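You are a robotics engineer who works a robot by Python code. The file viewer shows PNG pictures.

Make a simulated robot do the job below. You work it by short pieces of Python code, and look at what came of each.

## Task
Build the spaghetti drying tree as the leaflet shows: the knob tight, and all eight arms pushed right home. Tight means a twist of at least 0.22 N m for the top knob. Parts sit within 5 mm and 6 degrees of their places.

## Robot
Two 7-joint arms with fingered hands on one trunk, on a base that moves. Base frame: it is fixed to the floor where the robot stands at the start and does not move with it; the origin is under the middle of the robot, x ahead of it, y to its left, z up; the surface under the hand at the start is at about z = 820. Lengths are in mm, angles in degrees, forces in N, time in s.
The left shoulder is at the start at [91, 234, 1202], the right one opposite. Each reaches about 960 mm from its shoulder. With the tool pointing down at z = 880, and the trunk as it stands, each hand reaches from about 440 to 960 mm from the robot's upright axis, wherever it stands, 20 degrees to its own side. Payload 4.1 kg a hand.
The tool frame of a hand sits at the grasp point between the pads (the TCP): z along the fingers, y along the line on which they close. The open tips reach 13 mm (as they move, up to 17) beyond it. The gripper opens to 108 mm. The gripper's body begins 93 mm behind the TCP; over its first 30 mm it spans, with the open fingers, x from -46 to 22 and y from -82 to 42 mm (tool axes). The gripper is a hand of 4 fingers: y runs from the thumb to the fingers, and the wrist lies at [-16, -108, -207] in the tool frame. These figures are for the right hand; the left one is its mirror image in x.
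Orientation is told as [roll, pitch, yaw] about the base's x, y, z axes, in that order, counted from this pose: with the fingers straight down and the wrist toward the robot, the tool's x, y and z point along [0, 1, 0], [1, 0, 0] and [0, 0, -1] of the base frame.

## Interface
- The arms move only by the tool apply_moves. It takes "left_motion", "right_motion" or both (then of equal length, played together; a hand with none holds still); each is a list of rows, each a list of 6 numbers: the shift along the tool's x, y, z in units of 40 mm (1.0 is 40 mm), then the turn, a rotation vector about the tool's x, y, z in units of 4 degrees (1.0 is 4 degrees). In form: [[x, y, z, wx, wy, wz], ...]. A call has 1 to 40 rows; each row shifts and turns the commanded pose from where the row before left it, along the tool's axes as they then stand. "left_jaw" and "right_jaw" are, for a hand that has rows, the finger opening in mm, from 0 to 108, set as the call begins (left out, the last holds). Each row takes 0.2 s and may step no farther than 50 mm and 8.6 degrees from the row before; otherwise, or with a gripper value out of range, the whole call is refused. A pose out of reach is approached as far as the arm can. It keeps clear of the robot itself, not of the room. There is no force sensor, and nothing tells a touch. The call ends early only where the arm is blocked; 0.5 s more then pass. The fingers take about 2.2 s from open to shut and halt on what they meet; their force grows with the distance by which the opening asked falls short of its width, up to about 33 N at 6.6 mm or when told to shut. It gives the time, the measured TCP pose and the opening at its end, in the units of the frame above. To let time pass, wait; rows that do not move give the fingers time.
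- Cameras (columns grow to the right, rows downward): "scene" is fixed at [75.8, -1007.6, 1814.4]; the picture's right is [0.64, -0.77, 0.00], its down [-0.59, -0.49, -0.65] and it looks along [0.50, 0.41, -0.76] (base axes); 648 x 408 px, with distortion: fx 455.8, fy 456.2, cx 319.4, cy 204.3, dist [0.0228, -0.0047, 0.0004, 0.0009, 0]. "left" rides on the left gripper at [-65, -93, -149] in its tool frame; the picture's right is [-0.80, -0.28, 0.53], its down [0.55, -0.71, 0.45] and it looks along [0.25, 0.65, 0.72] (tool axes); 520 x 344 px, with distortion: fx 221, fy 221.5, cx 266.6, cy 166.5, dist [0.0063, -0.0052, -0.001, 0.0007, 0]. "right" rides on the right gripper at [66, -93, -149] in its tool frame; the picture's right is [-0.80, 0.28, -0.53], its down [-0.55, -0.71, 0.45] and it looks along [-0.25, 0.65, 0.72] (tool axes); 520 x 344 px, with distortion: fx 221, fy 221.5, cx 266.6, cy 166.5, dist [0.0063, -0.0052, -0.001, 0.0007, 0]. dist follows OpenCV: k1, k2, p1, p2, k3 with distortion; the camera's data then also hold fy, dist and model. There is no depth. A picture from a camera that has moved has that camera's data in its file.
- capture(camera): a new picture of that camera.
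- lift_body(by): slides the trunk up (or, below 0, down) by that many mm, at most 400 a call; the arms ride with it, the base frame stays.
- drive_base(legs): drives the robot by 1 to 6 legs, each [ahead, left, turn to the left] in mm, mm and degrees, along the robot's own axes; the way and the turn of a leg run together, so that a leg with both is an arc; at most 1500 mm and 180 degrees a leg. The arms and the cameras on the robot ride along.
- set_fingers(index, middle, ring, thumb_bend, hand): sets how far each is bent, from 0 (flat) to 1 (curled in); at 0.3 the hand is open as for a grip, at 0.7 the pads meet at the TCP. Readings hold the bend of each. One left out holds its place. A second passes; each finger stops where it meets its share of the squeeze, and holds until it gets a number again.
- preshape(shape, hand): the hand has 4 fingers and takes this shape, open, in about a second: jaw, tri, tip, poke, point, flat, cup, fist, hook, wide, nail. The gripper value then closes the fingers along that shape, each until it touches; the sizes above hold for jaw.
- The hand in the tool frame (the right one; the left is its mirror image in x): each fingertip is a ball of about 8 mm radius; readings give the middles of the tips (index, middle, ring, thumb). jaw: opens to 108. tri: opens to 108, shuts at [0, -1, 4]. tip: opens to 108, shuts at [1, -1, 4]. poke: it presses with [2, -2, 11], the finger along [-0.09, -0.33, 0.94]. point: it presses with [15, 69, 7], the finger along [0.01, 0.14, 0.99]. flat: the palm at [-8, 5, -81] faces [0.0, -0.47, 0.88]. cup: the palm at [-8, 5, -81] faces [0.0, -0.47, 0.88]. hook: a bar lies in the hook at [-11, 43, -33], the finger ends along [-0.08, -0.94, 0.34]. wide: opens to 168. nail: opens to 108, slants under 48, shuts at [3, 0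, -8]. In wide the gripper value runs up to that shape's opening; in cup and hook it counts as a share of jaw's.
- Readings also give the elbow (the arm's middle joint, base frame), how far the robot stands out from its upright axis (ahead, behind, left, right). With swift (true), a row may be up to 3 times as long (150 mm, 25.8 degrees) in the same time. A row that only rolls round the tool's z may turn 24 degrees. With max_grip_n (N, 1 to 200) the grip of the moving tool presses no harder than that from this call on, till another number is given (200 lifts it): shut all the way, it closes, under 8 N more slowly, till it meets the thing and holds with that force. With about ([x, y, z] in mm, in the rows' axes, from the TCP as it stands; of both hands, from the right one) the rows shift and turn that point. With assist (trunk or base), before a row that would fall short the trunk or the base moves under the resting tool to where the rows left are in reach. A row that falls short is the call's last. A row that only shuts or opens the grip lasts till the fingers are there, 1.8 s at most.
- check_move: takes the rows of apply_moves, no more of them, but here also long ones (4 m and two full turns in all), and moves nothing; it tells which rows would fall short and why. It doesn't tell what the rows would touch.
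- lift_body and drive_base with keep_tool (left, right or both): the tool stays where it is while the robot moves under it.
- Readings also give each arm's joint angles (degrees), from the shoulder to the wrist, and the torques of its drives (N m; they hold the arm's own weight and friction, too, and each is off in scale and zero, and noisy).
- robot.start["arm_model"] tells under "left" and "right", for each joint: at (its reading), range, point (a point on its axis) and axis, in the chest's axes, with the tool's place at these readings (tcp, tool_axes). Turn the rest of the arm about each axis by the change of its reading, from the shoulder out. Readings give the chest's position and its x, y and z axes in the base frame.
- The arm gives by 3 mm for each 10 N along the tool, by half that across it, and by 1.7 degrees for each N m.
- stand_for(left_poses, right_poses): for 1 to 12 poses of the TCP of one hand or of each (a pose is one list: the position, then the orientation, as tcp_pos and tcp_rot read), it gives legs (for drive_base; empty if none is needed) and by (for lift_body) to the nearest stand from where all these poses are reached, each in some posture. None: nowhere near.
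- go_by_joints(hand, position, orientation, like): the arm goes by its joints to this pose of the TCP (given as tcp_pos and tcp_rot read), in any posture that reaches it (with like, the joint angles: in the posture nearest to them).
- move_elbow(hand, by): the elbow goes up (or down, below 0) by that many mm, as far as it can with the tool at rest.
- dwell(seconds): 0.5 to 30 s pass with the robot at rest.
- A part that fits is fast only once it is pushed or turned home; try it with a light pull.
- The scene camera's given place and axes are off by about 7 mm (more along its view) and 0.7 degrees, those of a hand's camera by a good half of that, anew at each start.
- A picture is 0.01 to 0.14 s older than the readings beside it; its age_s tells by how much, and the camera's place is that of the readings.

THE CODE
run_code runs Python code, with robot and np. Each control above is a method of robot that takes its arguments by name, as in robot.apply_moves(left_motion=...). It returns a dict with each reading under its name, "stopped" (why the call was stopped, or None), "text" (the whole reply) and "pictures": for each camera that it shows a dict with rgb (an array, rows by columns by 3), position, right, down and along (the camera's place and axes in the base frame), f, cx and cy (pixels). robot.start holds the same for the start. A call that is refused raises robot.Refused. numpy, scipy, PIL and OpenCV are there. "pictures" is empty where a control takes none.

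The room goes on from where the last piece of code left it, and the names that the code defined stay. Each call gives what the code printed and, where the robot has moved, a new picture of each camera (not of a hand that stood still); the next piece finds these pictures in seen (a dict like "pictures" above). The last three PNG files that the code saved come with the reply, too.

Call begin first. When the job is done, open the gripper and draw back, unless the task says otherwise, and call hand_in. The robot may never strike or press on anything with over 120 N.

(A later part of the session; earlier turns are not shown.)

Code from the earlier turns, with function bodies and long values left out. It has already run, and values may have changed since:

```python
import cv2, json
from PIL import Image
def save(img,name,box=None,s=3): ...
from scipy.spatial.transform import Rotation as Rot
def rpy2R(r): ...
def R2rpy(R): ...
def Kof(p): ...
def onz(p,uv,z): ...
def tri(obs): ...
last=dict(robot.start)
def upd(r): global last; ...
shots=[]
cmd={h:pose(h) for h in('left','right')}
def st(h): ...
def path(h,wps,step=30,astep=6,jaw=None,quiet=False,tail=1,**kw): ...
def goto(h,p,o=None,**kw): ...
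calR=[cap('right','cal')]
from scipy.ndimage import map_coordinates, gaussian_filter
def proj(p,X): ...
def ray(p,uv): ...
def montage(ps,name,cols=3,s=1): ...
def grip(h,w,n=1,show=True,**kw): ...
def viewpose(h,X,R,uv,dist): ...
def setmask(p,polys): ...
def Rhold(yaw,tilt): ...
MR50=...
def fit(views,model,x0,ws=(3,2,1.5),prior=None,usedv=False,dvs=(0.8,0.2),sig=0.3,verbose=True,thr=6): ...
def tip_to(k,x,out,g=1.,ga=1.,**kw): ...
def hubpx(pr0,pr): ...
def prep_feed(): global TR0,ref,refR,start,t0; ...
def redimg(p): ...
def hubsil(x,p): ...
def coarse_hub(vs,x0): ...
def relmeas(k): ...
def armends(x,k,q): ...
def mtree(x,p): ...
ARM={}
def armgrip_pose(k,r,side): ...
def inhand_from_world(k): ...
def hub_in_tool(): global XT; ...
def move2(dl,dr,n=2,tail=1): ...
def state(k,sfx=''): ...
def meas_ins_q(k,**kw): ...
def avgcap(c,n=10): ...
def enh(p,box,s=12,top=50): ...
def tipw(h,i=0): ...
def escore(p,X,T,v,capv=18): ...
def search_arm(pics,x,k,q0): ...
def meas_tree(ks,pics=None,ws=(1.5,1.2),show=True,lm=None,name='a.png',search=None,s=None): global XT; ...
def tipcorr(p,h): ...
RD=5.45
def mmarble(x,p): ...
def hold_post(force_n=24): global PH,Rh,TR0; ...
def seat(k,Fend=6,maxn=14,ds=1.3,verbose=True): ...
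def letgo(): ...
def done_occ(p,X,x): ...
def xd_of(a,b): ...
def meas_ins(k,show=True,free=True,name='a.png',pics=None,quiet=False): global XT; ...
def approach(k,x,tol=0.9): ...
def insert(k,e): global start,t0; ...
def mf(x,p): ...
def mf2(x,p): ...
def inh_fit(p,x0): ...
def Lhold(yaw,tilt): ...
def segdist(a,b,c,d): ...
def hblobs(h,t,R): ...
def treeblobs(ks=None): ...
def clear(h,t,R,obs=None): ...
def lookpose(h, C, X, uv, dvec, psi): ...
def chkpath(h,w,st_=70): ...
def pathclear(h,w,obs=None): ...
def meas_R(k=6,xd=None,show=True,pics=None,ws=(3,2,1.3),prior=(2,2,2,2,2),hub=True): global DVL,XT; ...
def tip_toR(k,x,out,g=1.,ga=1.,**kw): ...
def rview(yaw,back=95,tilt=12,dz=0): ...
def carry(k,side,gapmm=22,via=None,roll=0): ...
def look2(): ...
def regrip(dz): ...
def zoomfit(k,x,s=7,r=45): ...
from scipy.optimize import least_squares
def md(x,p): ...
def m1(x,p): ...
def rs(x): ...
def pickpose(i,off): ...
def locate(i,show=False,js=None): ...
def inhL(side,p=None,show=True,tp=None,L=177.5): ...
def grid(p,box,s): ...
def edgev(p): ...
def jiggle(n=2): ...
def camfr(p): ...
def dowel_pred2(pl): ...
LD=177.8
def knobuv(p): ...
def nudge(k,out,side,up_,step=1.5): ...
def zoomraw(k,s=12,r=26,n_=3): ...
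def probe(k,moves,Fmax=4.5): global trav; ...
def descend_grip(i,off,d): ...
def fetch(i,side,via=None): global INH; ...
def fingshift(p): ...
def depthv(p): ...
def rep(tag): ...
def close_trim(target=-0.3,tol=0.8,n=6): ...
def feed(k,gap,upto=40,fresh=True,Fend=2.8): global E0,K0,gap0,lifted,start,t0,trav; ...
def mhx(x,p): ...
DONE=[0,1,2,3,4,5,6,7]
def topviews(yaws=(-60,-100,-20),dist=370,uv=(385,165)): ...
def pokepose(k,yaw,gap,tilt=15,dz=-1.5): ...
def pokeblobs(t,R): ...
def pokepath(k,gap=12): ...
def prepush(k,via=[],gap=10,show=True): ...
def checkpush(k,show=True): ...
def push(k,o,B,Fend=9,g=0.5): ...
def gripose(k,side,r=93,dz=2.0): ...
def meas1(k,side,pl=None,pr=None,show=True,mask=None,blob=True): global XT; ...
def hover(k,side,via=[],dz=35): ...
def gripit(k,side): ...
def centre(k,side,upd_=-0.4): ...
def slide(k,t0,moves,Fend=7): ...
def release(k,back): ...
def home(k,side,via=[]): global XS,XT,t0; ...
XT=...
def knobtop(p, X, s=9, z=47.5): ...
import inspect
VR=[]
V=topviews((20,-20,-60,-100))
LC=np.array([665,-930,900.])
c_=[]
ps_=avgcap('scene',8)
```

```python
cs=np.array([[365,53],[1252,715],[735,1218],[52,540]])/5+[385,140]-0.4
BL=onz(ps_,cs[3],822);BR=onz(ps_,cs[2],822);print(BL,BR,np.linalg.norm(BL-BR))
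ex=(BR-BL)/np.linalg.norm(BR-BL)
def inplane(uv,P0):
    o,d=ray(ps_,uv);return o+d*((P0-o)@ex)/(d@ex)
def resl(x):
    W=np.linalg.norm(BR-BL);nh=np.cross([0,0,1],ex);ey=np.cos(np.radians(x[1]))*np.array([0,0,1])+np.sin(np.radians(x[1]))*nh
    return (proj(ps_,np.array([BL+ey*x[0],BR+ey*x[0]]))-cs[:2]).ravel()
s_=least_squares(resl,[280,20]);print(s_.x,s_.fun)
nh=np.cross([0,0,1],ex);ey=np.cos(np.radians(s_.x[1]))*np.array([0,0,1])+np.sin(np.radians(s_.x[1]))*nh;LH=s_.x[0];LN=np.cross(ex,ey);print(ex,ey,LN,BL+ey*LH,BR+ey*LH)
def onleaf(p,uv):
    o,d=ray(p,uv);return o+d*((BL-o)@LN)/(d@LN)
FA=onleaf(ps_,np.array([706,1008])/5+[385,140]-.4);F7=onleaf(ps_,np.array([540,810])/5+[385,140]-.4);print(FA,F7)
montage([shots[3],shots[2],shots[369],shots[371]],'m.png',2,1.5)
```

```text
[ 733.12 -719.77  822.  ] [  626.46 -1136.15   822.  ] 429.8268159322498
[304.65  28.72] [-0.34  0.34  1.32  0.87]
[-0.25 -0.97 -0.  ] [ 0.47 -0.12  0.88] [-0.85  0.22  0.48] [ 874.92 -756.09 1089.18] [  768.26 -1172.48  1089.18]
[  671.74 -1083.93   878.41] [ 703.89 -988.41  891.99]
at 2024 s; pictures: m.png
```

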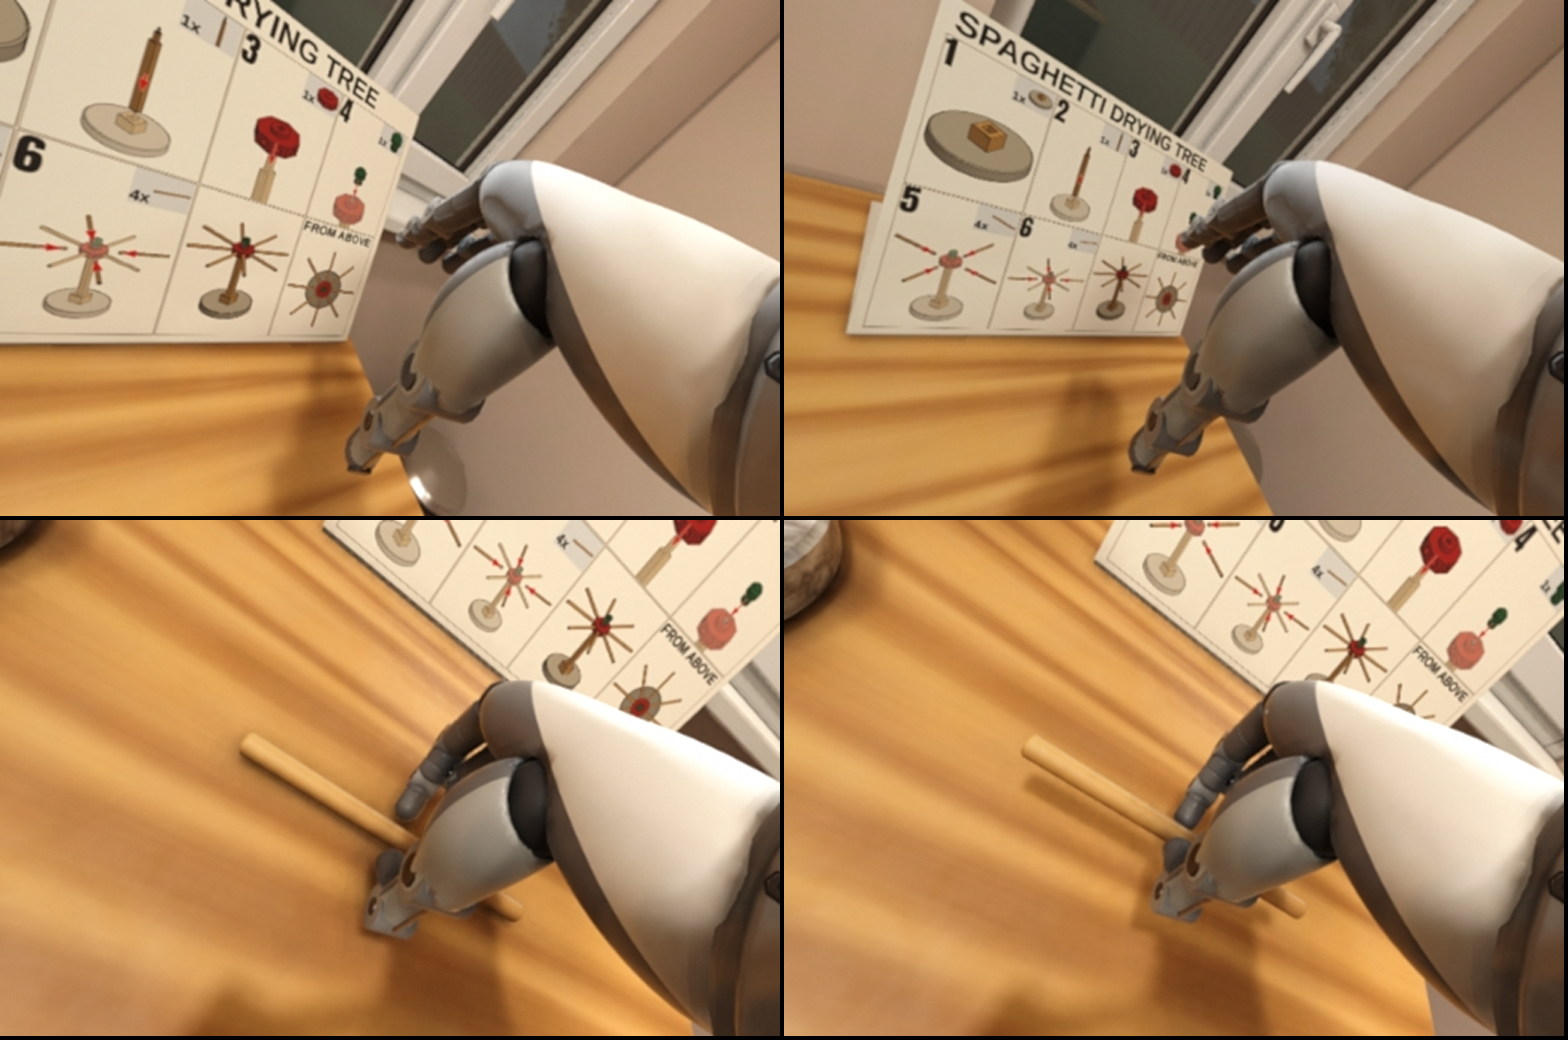

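```python
def leafclear(t,R):
    B_=hblobs('right',np.array(t,float),R);return min(min((a-BL)@LN,(b-BL)@LN)-r for a,b,r in B_),min(min(a[2],b[2])-r-822 for a,b,r in B_)
print(last['right_elbow'] if 'right_elbow' in last else [k for k in last.keys()])
print({k:v for k,v in last.items() if 'base' in k or 'chest' in k or 'stand' in k})
for yaw in (-10,-25,-40,-55,-70):
  for uv in ((300,55),(200,70),(130,90)):
    R_=Rhold(yaw,0);P_,loc=viewpose('right',FA,R_,uv,230);oc=P_+R_@[66,-93,-149];los=(oc-FA)/np.linalg.norm(oc-FA)
    print(yaw,uv,P_.round(0),'wrist',(P_+R_@[-16,-108,-207]).round(0),'inc',np.degrees(np.arccos(los@LN)).round(0),np.round(leafclear(P_,R_)),round(clear('right',P_,R_)),chkpath('right',[(P_,R_)])[1][:50])
```

```text
[52.5, -774.7, 984.2]
{'stands out': [751.0, 289.0, 389.0, 606.0], 'chest position': [4.3, -290.0, 1286.2], 'chest axes': [[0.9699, -0.2434, -0.0041], [0.2434, 0.9699, 0.0012], [0.0037, -0.0022, 1.0]]}
-10 (300, 55) [ 560. -999.  834.] wrist [  418. -1185.   818.] inc 34.0 [ 21. -49.] 367 right hand would fall short: row 2, 3, 4 (row 2: t
-10 (200, 70) [  586. -1060.   768.] wrist [  444. -1245.   752.] inc 57.0 [ -46. -115.] 459 right hand would fall short: row 2, 3, 4, 5, 6 (ro
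-10 (130, 90) [  623. -1096.   734.] wrist [  481. -1281.   718.] inc 72.0 [-101. -149.] 514 right hand would fall short: row 2, 3, 4, 5, 6, 7 
-25 (300, 55) [ 586. -974.  834.] wrist [  401. -1116.   818.] inc 26.0 [ 27. -49.] 350 right hand would fall short: row 2, 3, 4 (row 2: t
-25 (200, 70) [  595. -1039.   768.] wrist [  410. -1181.   752.] inc 47.0 [ -27. -115.] 443 right hand would fall short: row 2, 3, 4, 5, 6 (ro
-25 (130, 90) [  621. -1083.   734.] wrist [  436. -1225.   718.] inc 62.0 [ -75. -149.] 502 right hand would fall short: row 2, 3, 4, 5, 6 (ro
-40 (300, 55) [ 617. -955.  834.] wrist [  402. -1044.   818.] inc 24.0 [ 18. -49.] 329 right hand would fall short: row 3, 4 (row 3: the 
-40 (200, 70) [  610. -1021.   768.] wrist [  394. -1110.   752.] inc 41.0 [ -21. -115.] 420 right hand would fall short: row 3, 4, 5 (row 3: t
-40 (130, 90) [  623. -1070.   734.] wrist [  408. -1159.   718.] inc 54.0 [ -60. -149.] 479 right hand would fall short: row 2, 3, 4, 5, 6 (ro
-55 (300, 55) [ 653. -945.  834.] wrist [ 421. -976.  818.] inc 30.0 [ -8. -49.] 282 right hand would fall short: row 4 (row 4: the arm
-55 (200, 70) [  628. -1007.   768.] wrist [  397. -1037.   752.] inc 40.0 [ -32. -115.] 373 right hand would fall short: row 3, 4, 5 (row 3: t
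-55 (130, 90) [  629. -1058.   734.] wrist [  397. -1088.   718.] inc 49.0 [ -60. -149.] 434 right hand would fall short: row 3, 4, 5, 6 (row 3
-70 (300, 55) [ 689. -945.  834.] wrist [ 458. -915.  818.] inc 40.0 [-37. -49.] 249 right hand would fall short: row 5 (row 5: the arm
-70 (200, 70) [ 650. -998.  768.] wrist [ 418. -967.  752.] inc 43.0 [ -46. -115.] 332 right hand would fall short: row 4, 5 (row 4: the 
-70 (130, 90) [  637. -1048.   734.] wrist [  406. -1017.   718.] inc 49.0 [ -63. -149.] 392 right hand would fall short: row 3, 4, 5, 6 (row 3
at 2024 s; pictures: scene
```

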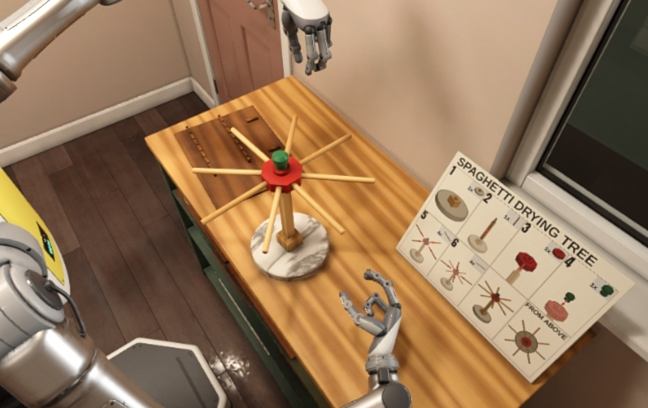

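```python
print(shots[3]['tcp'][0],R2rpy(shots[3]['tcp'][1]),shots[369]['tcp'][0],R2rpy(shots[369]['tcp'][1]))
rng=np.random.default_rng(0);C_=[]
q_=dict(calR[0]);q_.pop('dv',None);tt,RR_=q_['tcp']
UV=[(u,v) for u in (80,120,160,200,240,300,360,420) for v in (55,80,120,170,230) if not(u>200 and v>60)]
DV={uv:(RR_.T@(ray(q_,uv)[0]-tt),RR_.T@ray(q_,uv)[1]) for uv in UV}
for i in range(30000):
    rpy=[rng.uniform(-50,50),rng.uniform(-60,20),rng.uniform(-70,30)];R_=rpy2R(rpy);uv=UV[rng.integers(len(UV))];ds=rng.uniform(190,280);o_,d_=DV[uv]
    inc=np.degrees(np.arccos(-(R_@d_)@LN))
    if inc>28: continue
    P_=FA-R_@(o_+d_*ds);lc=leafclear(P_,R_)
    if lc[0]<55 or lc[1]<50: continue
    ca=1/np.sqrt(1+((uv[0]-266)**2+(uv[1]-166)**2)/221**2);sc=221/ds/ca**1.5*np.sqrt(np.cos(np.radians(inc)))
    C_.append((sc,P_,rpy,uv,ds,inc,lc))
C_.sort(key=lambda c:-c[0]);print(len(C_))
for c in C_[:14]:
    print(round(c[0],2),c[1].round(0),np.round(c[2]),c[3],round(c[4]),round(c[5]),np.round(c[6]),chkpath('right',[(np.array([470,-850,1010.]),rpy2R([50,0,-15])),(c[1],rpy2R(c[2]))])[1][:70])
```

```text
[ 521.3 -961.4 1014. ] [ -0.3 -25.2 -49.9] [ 446.4 -814.7  820.3] [ -0.1  -0.3 -17.8]
2251
1.89 [  546. -1180.   909.] [-24. -33. -38.] (80, 55) 191 13 [71. 59.] every row is in reach
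1.85 [  552. -1189.   904.] [-16.  -2. -42.] (80, 55) 191 21 [57. 63.] right hand would fall short: row 10 (row 10: the arm is stretched; sho
1.83 [  534. -1169.   899.] [-14. -12. -50.] (80, 55) 196 15 [76. 54.] every row is in reach
1.82 [  575. -1188.   936.] [-30. -30. -26.] (80, 80) 192 8 [56. 87.] every row is in reach
1.82 [  570. -1168.   972.] [-46. -18. -29.] (80, 55) 193 23 [ 80. 127.] every row is in reach
1.82 [  558. -1176.   946.] [-33.  -9. -41.] (80, 55) 191 26 [ 75. 103.] every row is in reach
1.81 [  562. -1198.   929.] [-31. -32. -23.] (80, 55) 202 5 [62. 79.] every row is in reach
1.81 [  520. -1138.   897.] [-15. -18. -62.] (80, 55) 194 23 [96. 50.] every row is in reach
1.81 [  585. -1196.   962.] [-39. -14. -21.] (80, 55) 198 16 [ 56. 118.] every row is in reach
1.81 [  597. -1182.   983.] [-49.  -8. -23.] (80, 55) 191 27 [ 57. 141.] every row is in reach
1.79 [  565. -1171.   971.] [-50. -29. -18.] (80, 55) 201 14 [ 84. 119.] every row is in reach
1.78 [  576. -1193.   937.] [-32. -35. -20.] (80, 80) 197 6 [56. 86.] every row is in reach
1.77 [  562. -1184.   955.] [-37. -22. -25.] (80, 55) 204 12 [ 75. 108.] every row is in reach
1.77 [  542. -1148.   953.] [-39. -22. -44.] (80, 55) 195 28 [101. 106.] every row is in reach
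at 2024 s; pictures: scene
```

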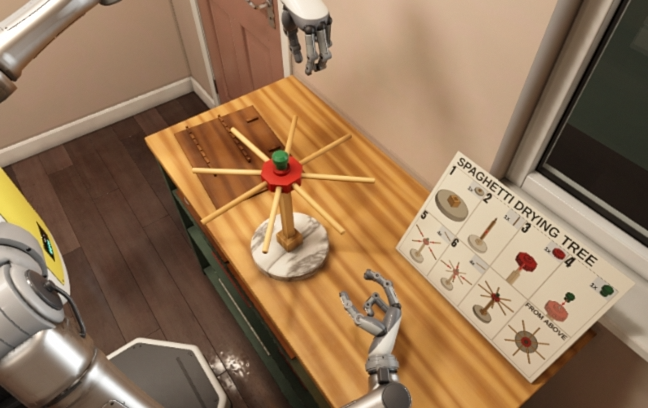

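```python
print('wall foot',onz(V[3],(411,57),100).round(0),onz(V[3],(470,22),100).round(0))
R_=rpy2R([-30,-24,-36]);PF,loc=viewpose('right',FA,R_,(112,98),215);print(PF.round(0),np.round(leafclear(PF,R_)))
WL=[(np.array([465,-850,985.]),rpy2R([80,0,-12])),(np.array([460,-940,1000.]),rpy2R([25,-10,-25])),(np.array([490,-1080,985.]),rpy2R([-22,-20,-34])),(PF,R_)]
print(chkpath('right',WL),pathclear('right',WL))
pp,RRa=cmd['right']
for p_,Rb in WL:
    rv=Rot.from_matrix(Rb@RRa.T).as_rotvec();print(np.min([leafclear(pp+(p_-pp)*s,Rot.from_rotvec(rv*s).as_matrix()@RRa) for s in np.linspace(0,1,8)],0).round(0));pp,RRa=p_,Rb
save(V[3]['rgb'],'a.png',box=(260,0,520,170),s=4)
```

```text
wall foot [ -445. -1486.   100.] [ -801. -1372.   100.]
[  555. -1145.   946.] [86. 98.]
(True, 'every row is in reach') [123, 153, 171, 178]
[183.  30.]
[218. 128.]
[174. 138.]
[86. 98.]
at 2024 s; pictures: scene, a.png
```

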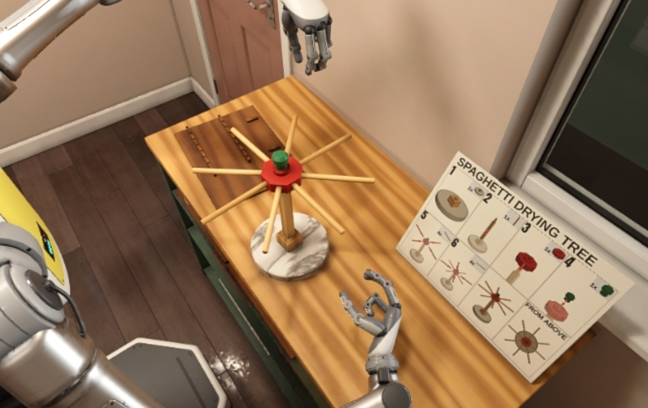

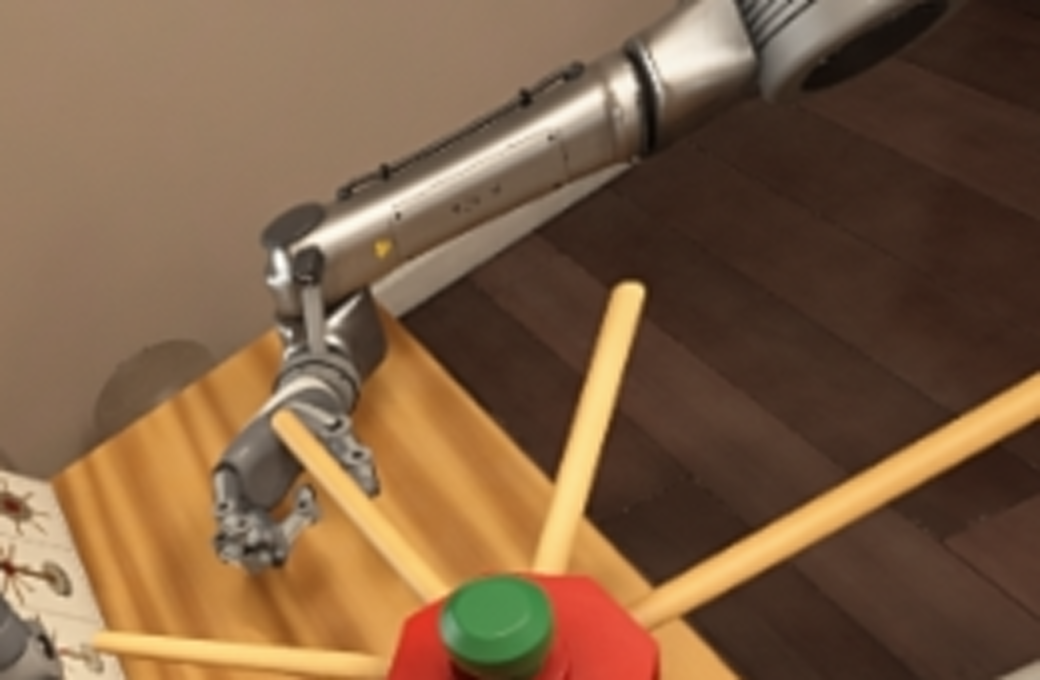

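```python
print('wall foot',onz(V[3],(362,79),0).round(0),onz(V[3],(417,41),0).round(0))
Pr,Rr_=cmd['right']
path('right',[(Pr+[-5,-20,20],Rr_)]+WL[:2]+[(np.array([470,-1000,1000.]),rpy2R([-10,-20,-32]))],step=22,astep=4,tail=3)
pr2=avgcap('right',3);print(last['right_elbow'])
```

```text
wall foot [ -211. -1746.     0.] [ -667. -1649.     0.]
right pos [470.3, -997.7, 1003.1] rot [-9.9, -20.0, -32.0] err [0.3 2.3 3.1] [ 0.1 -0.   0. ] w 54.1 q [  8  62 -13 108  12 -61  53] t 2031.0
[-5.6, -877.0, 1104.8]
at 2031 s; pictures: scene, right
```

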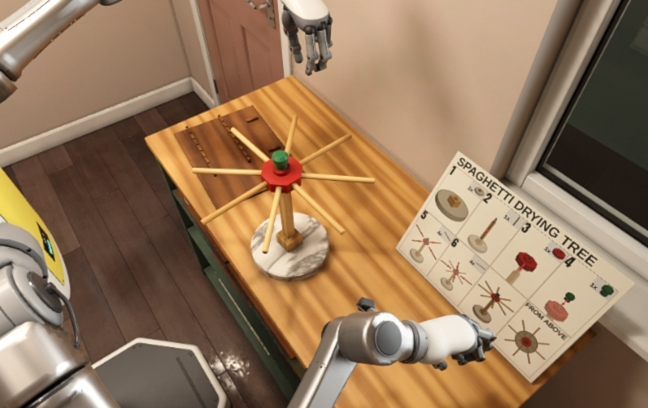

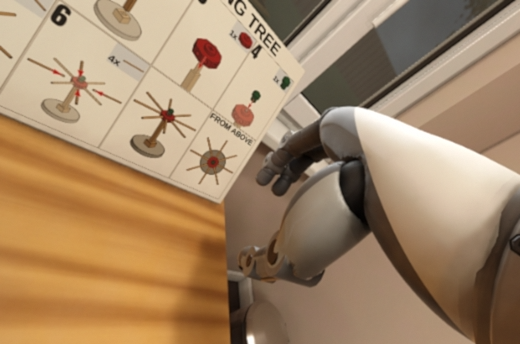

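```python
FA2,e_=tri([(pr2,(212.3,161)),(ps_,np.array([706,1008])/5+[385,140]-.4),(shots[3],(322/1.5,289/1.5))]);print(FA2,e_,FA)
FAm=FA2
R_=rpy2R([-30,-24,-36]);PF,loc=viewpose('right',FAm,R_,(112,98),215);print(PF.round(0),np.round(leafclear(PF,R_)),(FAm-FA)@LN)
if abs((FAm-FA)@LN)<20:
    path('right',[WL[2],(PF,R_)],step=18,astep=4,tail=4)
    pf1=avgcap('right',12);save(pf1['rgb'],'a.png',box=(0,0,260,230),s=5)
```

```text
[  650.25 -1085.8    884.12] [7.28, 15.35, 8.18] [  671.74 -1083.93   878.41]
[  534. -1147.   952.] [107. 104.] 20.591771711480956
at 2031 s; pictures: none, as the robot has not moved
```

```python
print(chkpath('right',[WL[2],(PF,R_)]))
path('right',[WL[2],(PF,R_)],step=18,astep=4,tail=4)
pf1=avgcap('right',12);save(pf1['rgb'],'a.png',box=(0,0,260,230),s=5)
```

```text
(True, 'every row is in reach')
right pos [534.6, -1144.9, 955.1] rot [-30.2, -24.0, -35.8] err [0.8 2.1 3.1] [-0.1  0.1  0.1] w 54.1 q [ 28  51 -25  65  -9 -50  51] t 2034.7
at 2035 s; pictures: scene, right, a.png
```

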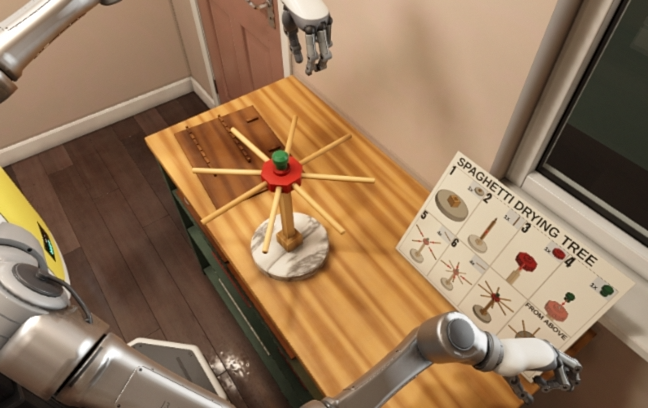

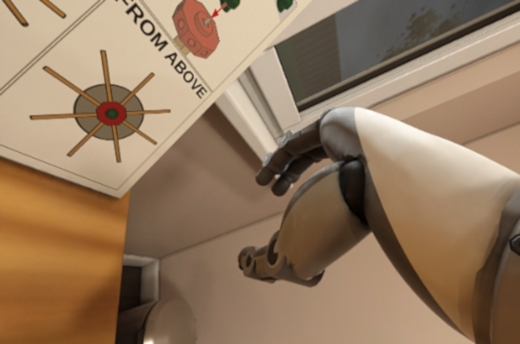

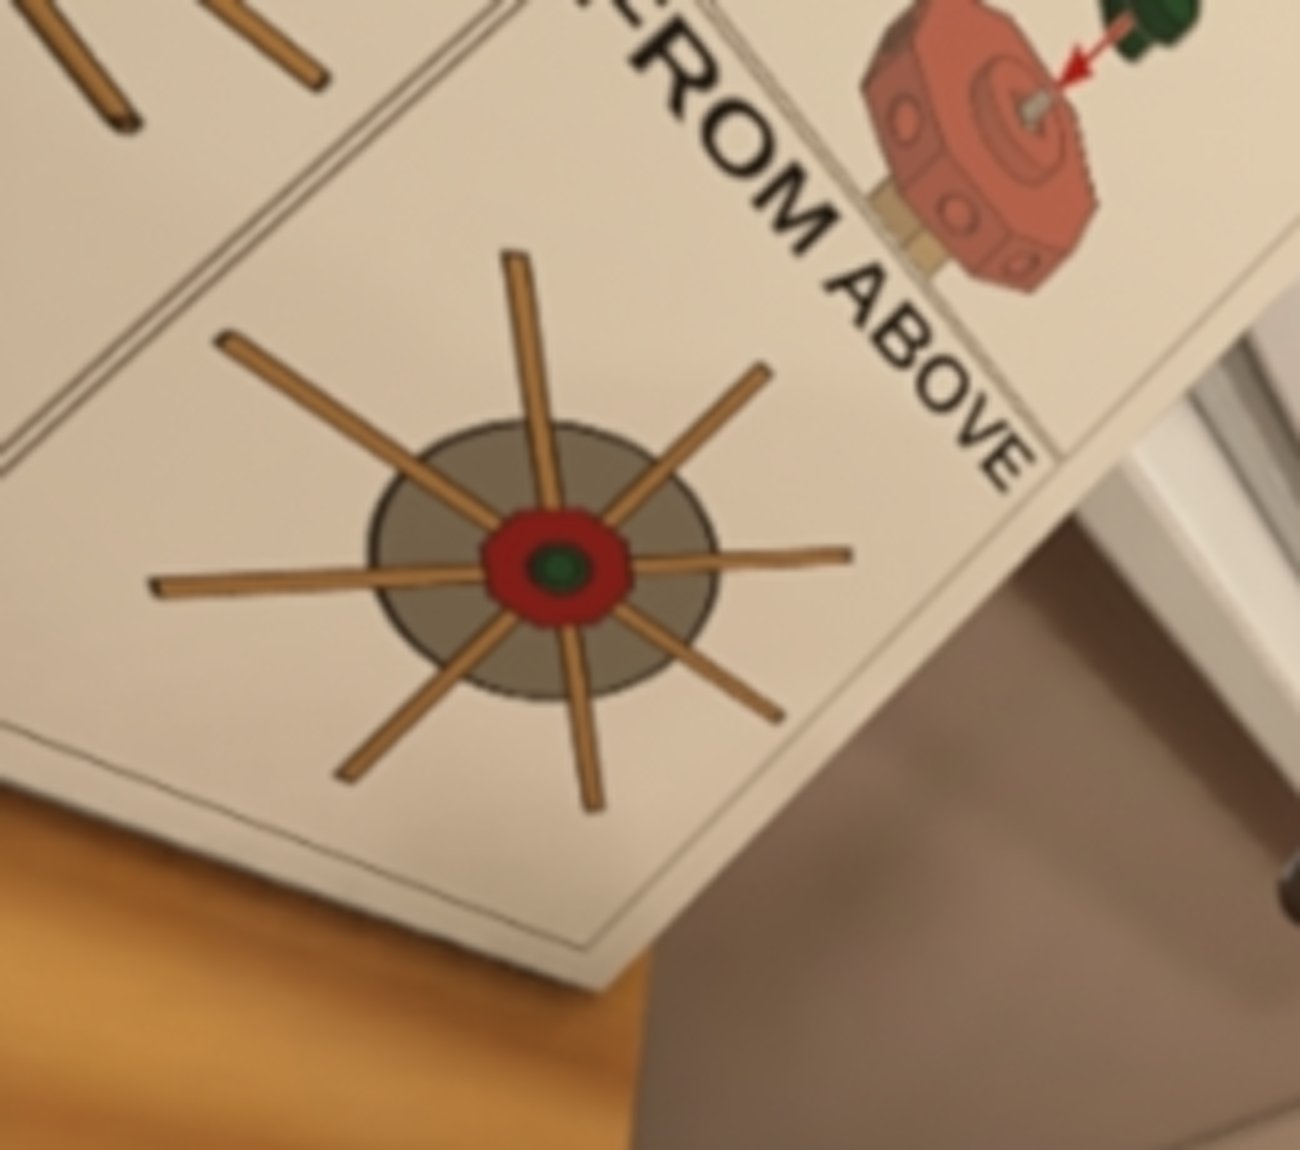

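```python
tips_=np.array([[515,254],[765,370],[850,555],[781,717],[595,808],[344,778],[155,588],[222,337]])/5-0.4
Kf=Kof(pf1);ds_=np.array(pf1['dist'],float)
tn=cv2.undistortPoints(tips_[:,None].astype(float),Kf,ds_)[:,0]
th_=np.radians(45*np.arange(8));mod=197*np.c_[np.cos(th_),np.sin(th_)]
Hh,_=cv2.findHomography(mod,tn,0)
def m2px(M,Hh=Hh):
    M=np.atleast_2d(M);q=np.c_[M,np.ones(len(M))]@Hh.T;q=q/q[:,2:]
    return cv2.projectPoints(q,np.zeros(3),np.zeros(3),Kf,ds_)[0][:,0]
print((m2px(mod)-tips_).round(2).T)
A_=pf1['avg']
def samp(M):
    u=m2px(M);return np.stack([map_coordinates(A_[...,c],[u[:,1],u[:,0]],order=3) for c in range(3)],-1)
g_=np.arange(-215,215.1,0.5);XX,YY=np.meshgrid(g_,g_);im_=samp(np.c_[XX.ravel(),YY.ravel()]).reshape(len(g_),len(g_),3)
im8=np.clip(im_,0,255).astype(np.uint8).copy()
Image.fromarray(im8).save('a.png')
rr=np.arange(0,215,0.1)
def prof(a,off=0):
    d=np.array([np.cos(np.radians(a)),np.sin(np.radians(a))]);s=np.array([-d[1],d[0]]);return samp(rr[:,None]*d+off*s)
def pk(P,lo,hi,ch=0,mode='min'):
    m=(rr>lo)&(rr<hi);y=P[:,ch]
    if mode=='min': return rr[m][np.argmin(y[m])]
    return rr[m][np.argmax(np.abs(np.gradient(y))[m])]
T_=[];Bq=[];Hq=[]
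for k in range(8):
    P=np.mean([prof(45*k,o) for o in(-1.5,0,1.5)],0);Pb=np.mean([prof(45*k+a) for a in (14,18,22.5,27,31)],0);Ph=np.mean([prof(45*k,o) for o in(-13,-11,11,13)],0)
    T_.append((pk(P,190,204),pk(P,192,208,0,'g')));Bq.append((pk(Pb,92,108),pk(Pb,95,110,0,'g')));Hq.append((pk(Ph,36,48),pk(Ph,36,50,1,'g')))
print('tip',np.round(T_,1).T,np.mean(T_,0));print('base',np.round(Bq,1).T,np.mean(Bq,0));print('hub',np.round(Hq,1).T,np.mean(Hq,0))
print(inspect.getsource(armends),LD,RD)
```

```text
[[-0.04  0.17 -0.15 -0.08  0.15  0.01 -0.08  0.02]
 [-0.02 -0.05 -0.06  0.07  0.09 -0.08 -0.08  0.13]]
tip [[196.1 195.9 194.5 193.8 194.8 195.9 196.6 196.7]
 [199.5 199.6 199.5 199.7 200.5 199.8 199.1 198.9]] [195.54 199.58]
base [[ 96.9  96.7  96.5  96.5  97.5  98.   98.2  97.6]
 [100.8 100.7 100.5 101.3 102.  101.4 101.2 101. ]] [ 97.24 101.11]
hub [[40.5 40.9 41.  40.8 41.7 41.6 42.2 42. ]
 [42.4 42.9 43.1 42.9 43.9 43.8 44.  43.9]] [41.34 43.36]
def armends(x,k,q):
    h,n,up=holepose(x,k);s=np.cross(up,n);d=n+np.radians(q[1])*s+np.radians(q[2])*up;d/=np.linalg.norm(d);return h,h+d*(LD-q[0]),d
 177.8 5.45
at 2035 s; pictures: a.png
```

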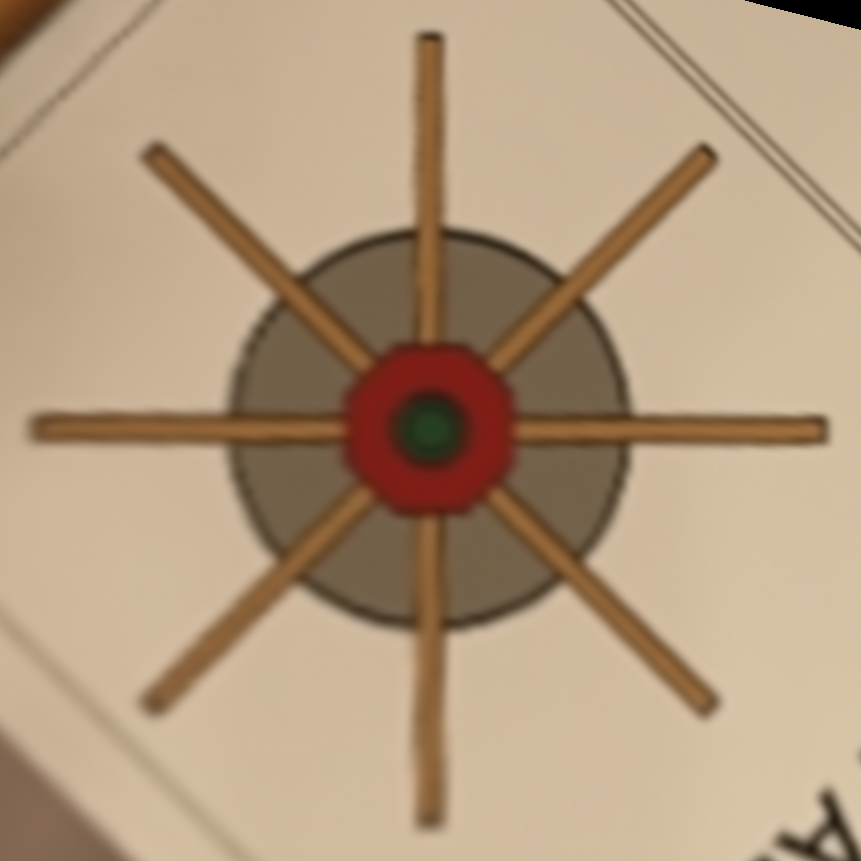

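```python
P7=PF-ex*100+np.array([0,0,4]);print(P7.round(0),np.round(leafclear(P7,R_)),chkpath('right',[(P7,R_)]))
goto('right',P7,R_,step=15,tail=4)
pf2=avgcap('right',12);save(pf2['rgb'],'a.png',box=(0,0,260,230),s=5)
```

```text
[  559. -1050.   956.] [109. 108.] (True, 'every row is in reach')
right pos [558.4, -1048.9, 960.1] rot [-30.2, -24.0, -35.8] err [-0.2  1.3  4.1] [-0.1  0.1  0.1] w 54.1 q [ 27  47 -26  78 -13 -65  52] t 2037.0
at 2037 s; pictures: scene, right, a.png
```

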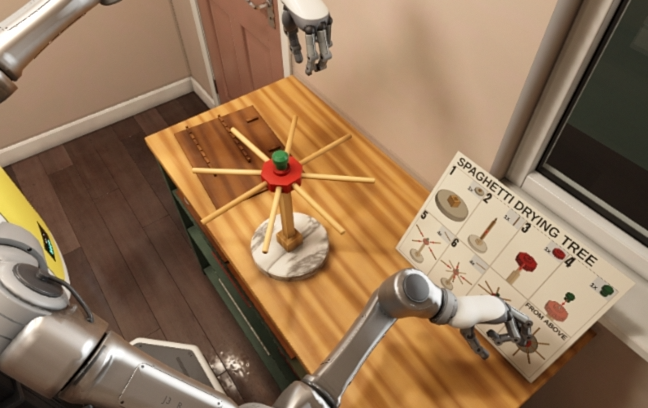

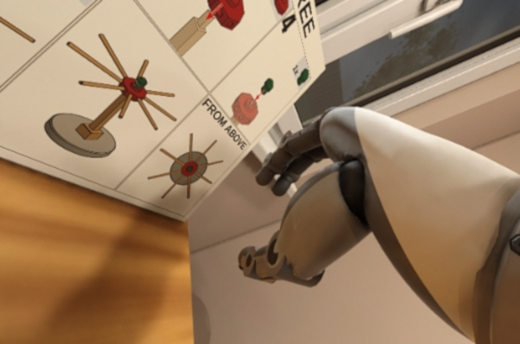

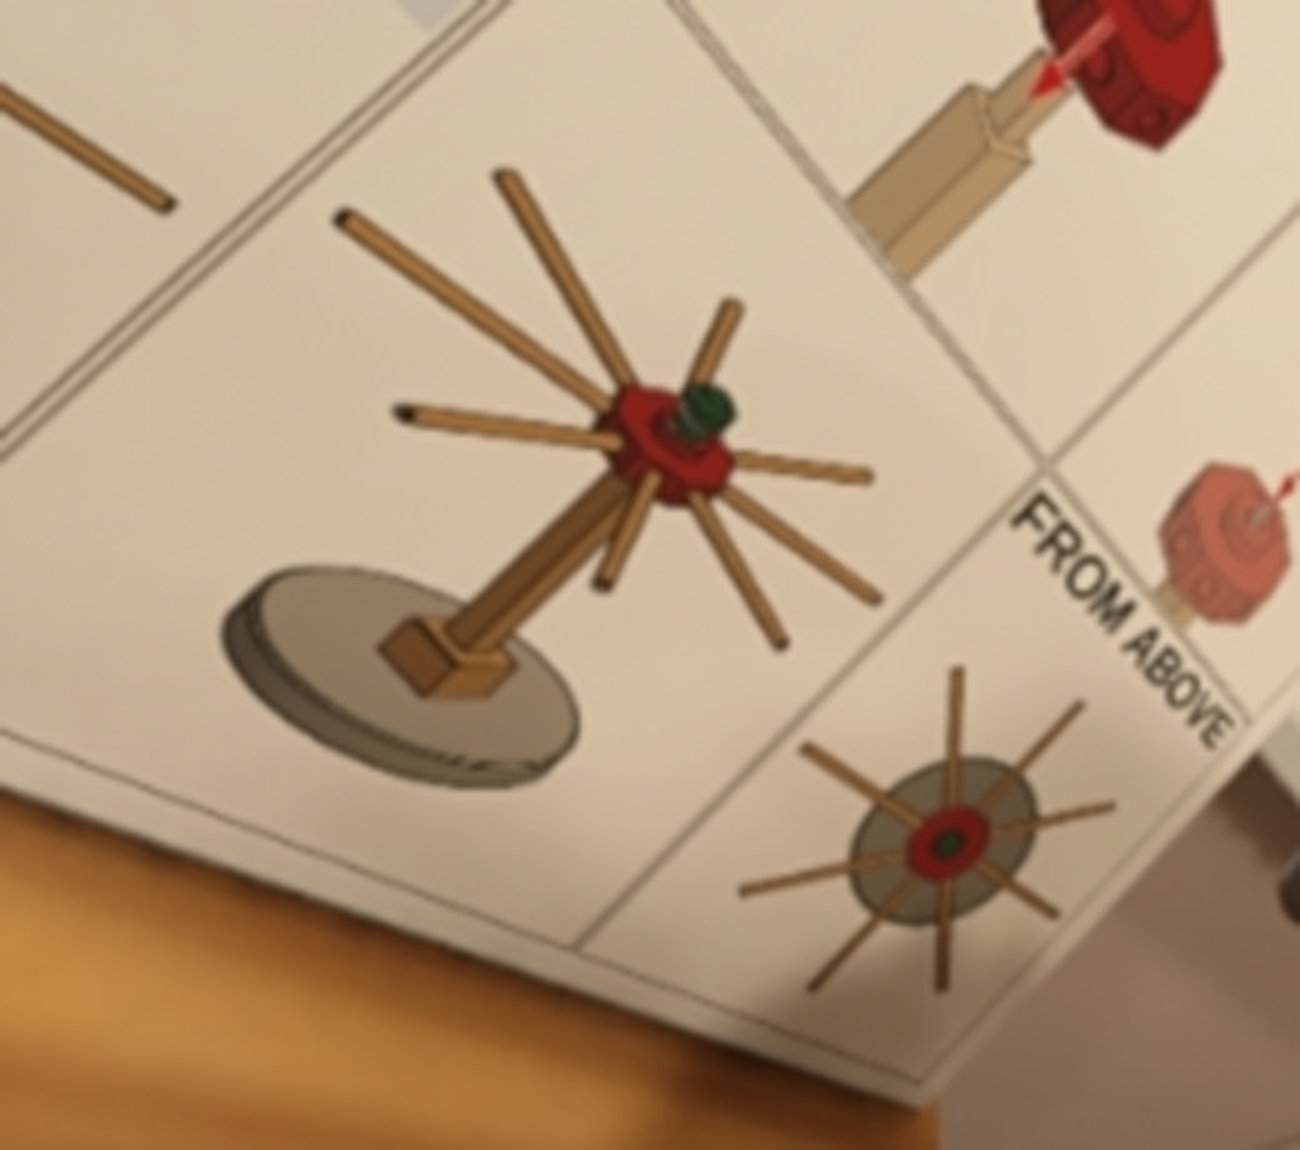

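```python
h1,h2=Hh[:,0],Hh[:,1];print(np.linalg.norm(h1)/np.linalg.norm(h2),h1@h2/np.linalg.norm(h1)/np.linalg.norm(h2))
und=lambda uv: np.c_[cv2.undistortPoints(np.atleast_2d(np.array(uv,float))[:,None],Kf,ds_)[:,0],np.ones(len(np.atleast_2d(uv)))]
t7=np.array([[505,174],[735,302],[869,477],[879,601],[782,647],[602,585],[404,412],[343,217]])/5-0.4
c7=und([[660/5-.4,455/5-.4]])[0]
U_,S_,Vt=np.linalg.svd(np.c_[h1,h2],full_matrices=False);h12=U_@Vt*S_.mean()
H2=np.c_[h12,c7*np.linalg.norm(Hh[:,2])/np.linalg.norm(c7)*np.sign(Hh[2,2])]
def tom(uv):
    q=und(uv)@np.linalg.inv(H2).T;return q[:,:2]/q[:,2:]
T7=tom(t7);cc=T7.mean(0);M_=np.linalg.lstsq(np.c_[np.cos(th_),np.sin(th_)],T7-cc,rcond=None)[0];u_,sv,vt=np.linalg.svd(M_)
print('res',(np.c_[np.cos(th_),np.sin(th_)]@M_+cc-T7).round(1).T,'axes',sv,'elev',np.degrees(np.arcsin(sv[1]/sv[0])))
exx=vt[0];eyy=vt[1];bs=tom([[445/5,660/5]])[0]
if (bs-cc)@eyy<0: eyy=-eyy
sc=sv[0]/197.3
gx=np.arange(-215,215.1,1/3);gy=np.arange(-120,320.1,1/3);XX,YY=np.meshgrid(gx,gy);MM=cc+sc*(XX.ravel()[:,None]*exx+YY.ravel()[:,None]*eyy)
u=m2px(MM,H2);im7=np.stack([map_coordinates(pf2['avg'][...,c],[u[:,1],u[:,0]],order=3) for c in range(3)],-1).reshape(len(gy),len(gx),3)
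im8=np.clip(im7,0,255).astype(np.uint8).copy()
for y in range(-100,320,20): cv2.line(im8,(0,int((y+120)*3)),(25,int((y+120)*3)),(0,0,255),1);cv2.putText(im8,str(y),(28,int((y+120)*3)+4),0,.45,(0,0,255))
Image.fromarray(im8).save('a.png')
col=im7[:,np.abs(gx)<4].mean(1);g0=np.gradient(col[:,0]);m=gy>270;print('base bottom edge',gy[m][np.argmax(g0[m])]);m=(gy<-30)&(gy>-80);print('knob top edge',gy[m][np.argmin(g0[m])])
for y0 in (240,245,250):
    row=im7[np.abs(gy-y0)<1.5].mean(0);g1=np.gradient(row[:,0]);print(y0,gx[gx<-80][np.argmin(g1[gx<-80])],gx[gx>80][np.argmax(g1[gx>80])])
```

```text
0.9950822541458634 -0.005374855123399327
res [[ 0.7 -1.7  0.6 -0.   0.9 -1.  -0.6  1. ]
 [ 0.6 -0.1 -0.3 -0.1  0.5 -0.  -0.4 -0.1]] axes [199.82 106.25] elev 32.120319099634855
base bottom edge 291.66666666666083
knob top edge -56.00000000000091
240 -100.99999999999676 100.66666666667561
245 -100.33333333333007 100.3333333333423
250 -98.33333333333002 98.66666666667561
at 2037 s; pictures: a.png
```

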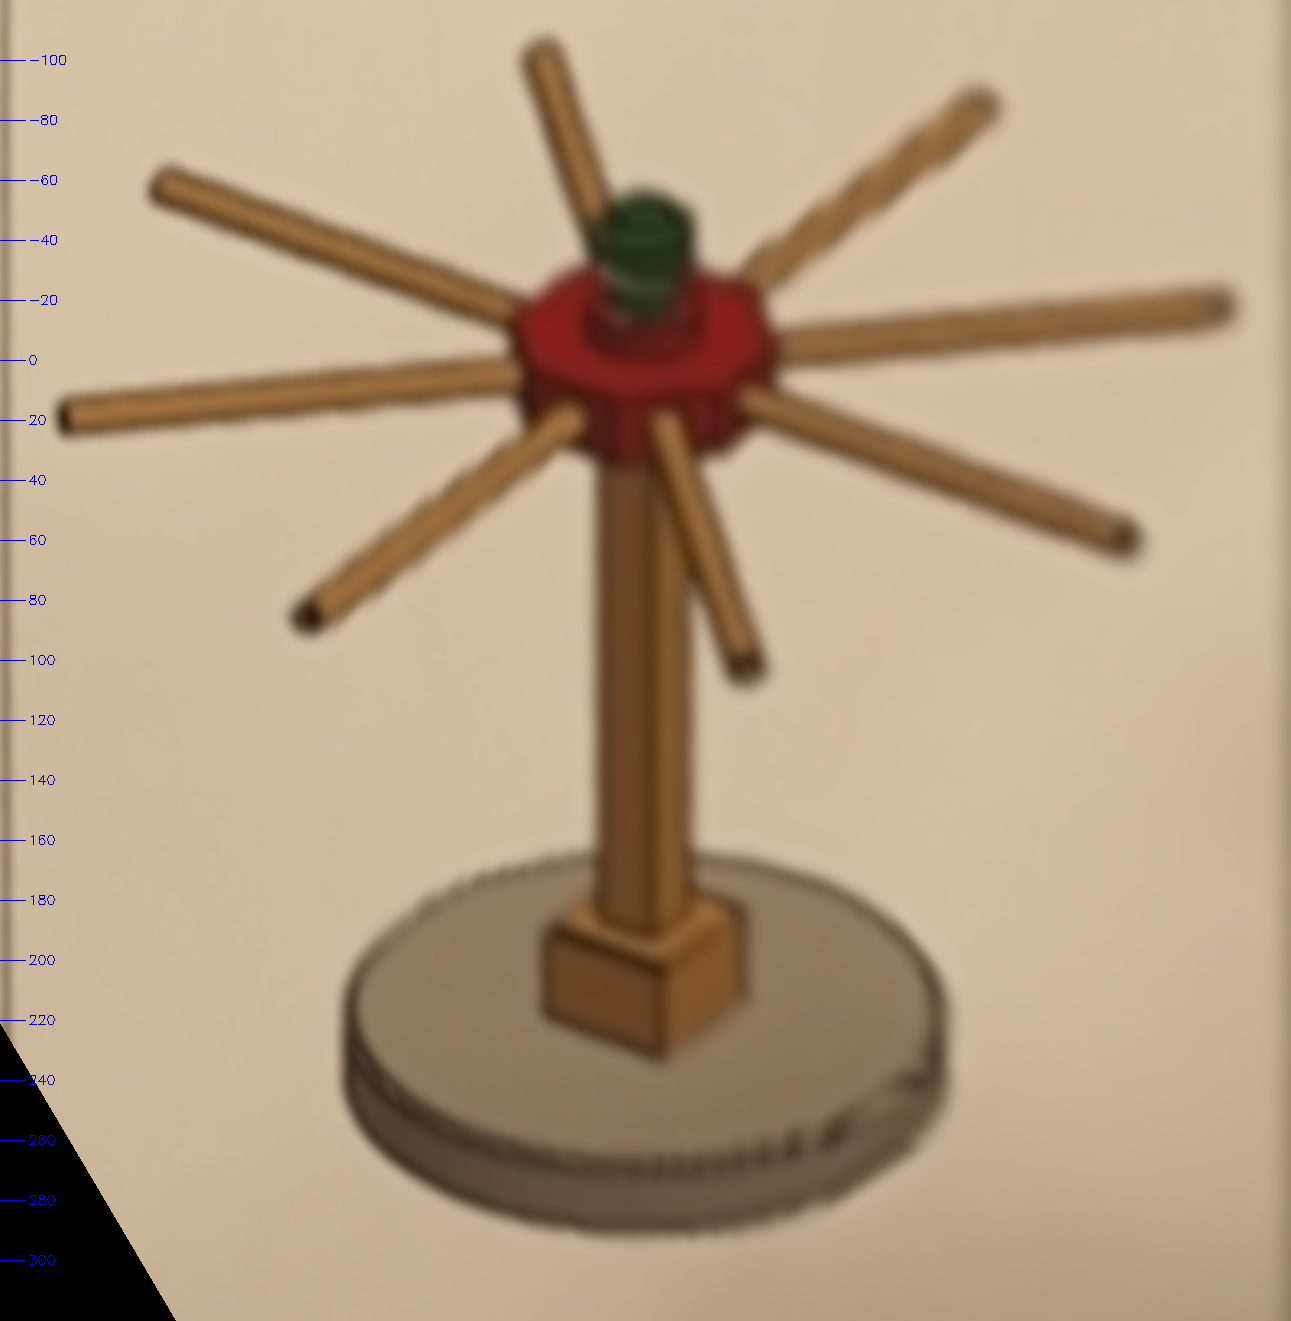

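```python
wr=[(np.array([470,-1010,1000.]),rpy2R([-15,-20,-32])),(np.array([400,-960,1060.]),rpy2R([0,-10,-30]))]
ok,c=chkpath('right',wr);print(c,pathclear('right',wr))
if ok: path('right',wr,step=22,astep=4,tail=2)
wl=[(np.array([600,-400,1320.]),rpy2R([0,0,-60])),(np.array([500,-200,1320.]),rpy2R([0,0,0]))]
ok,c=chkpath('left',wl);print(c,pathclear('left',wl))
if ok: path('left',wl,step=22,astep=5,tail=2)
grip('left',100,2,show=False,max_grip_n=8);grip('right',100,2,show=False,max_grip_n=8)
upd(robot.dwell(seconds=10))
st('left');st('right')
pe=avgcap('scene',6);s0=robot.start['pictures']['scene']['rgb']
montage([s0,pe],'m.png',1,1.9)
d_=np.abs(pe['avg']-ps_['avg']).max(-1);save(np.clip(d_*4,0,255).astype(np.uint8),'d.png',box=(140,80,648,400),s=2)
```

```text
every row is in reach [115, 134]
right pos [401.8, -957.4, 1061.8] rot [0.0, -9.9, -30.0] err [1.8 2.6 1.8] [0.  0.1 0. ] w 54.1 q [ -4  70   5 122  40 -68  47] t 2039.7
every row is in reach [153, 176]
left pos [502.2, -201.9, 1323.1] rot [-0.1, 0.3, 0.2] err [ 2.2 -1.9  3.1] [-0.1  0.3  0.2] w 27.4 q [ 170   72 -141  144   96  -58   98] t 2045.2
left pos [502.1, -202.1, 1323.1] rot [-0.1, 0.3, 0.2] err [ 2.1 -2.1  3.1] [-0.1  0.3  0.2] w 100.4 q [ 170   72 -141  144   96  -58   98] t 2058.5
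right pos [401.3, -957.3, 1062.1] rot [-0.1, -10.0, -30.0] err [1.3 2.7 2.1] [-0.1  0.  -0. ] w 100.7 q [ -4  70   5 122  40 -67  48] t 2058.5
at 2059 s; pictures: scene, right, left, m.png, d.png
```

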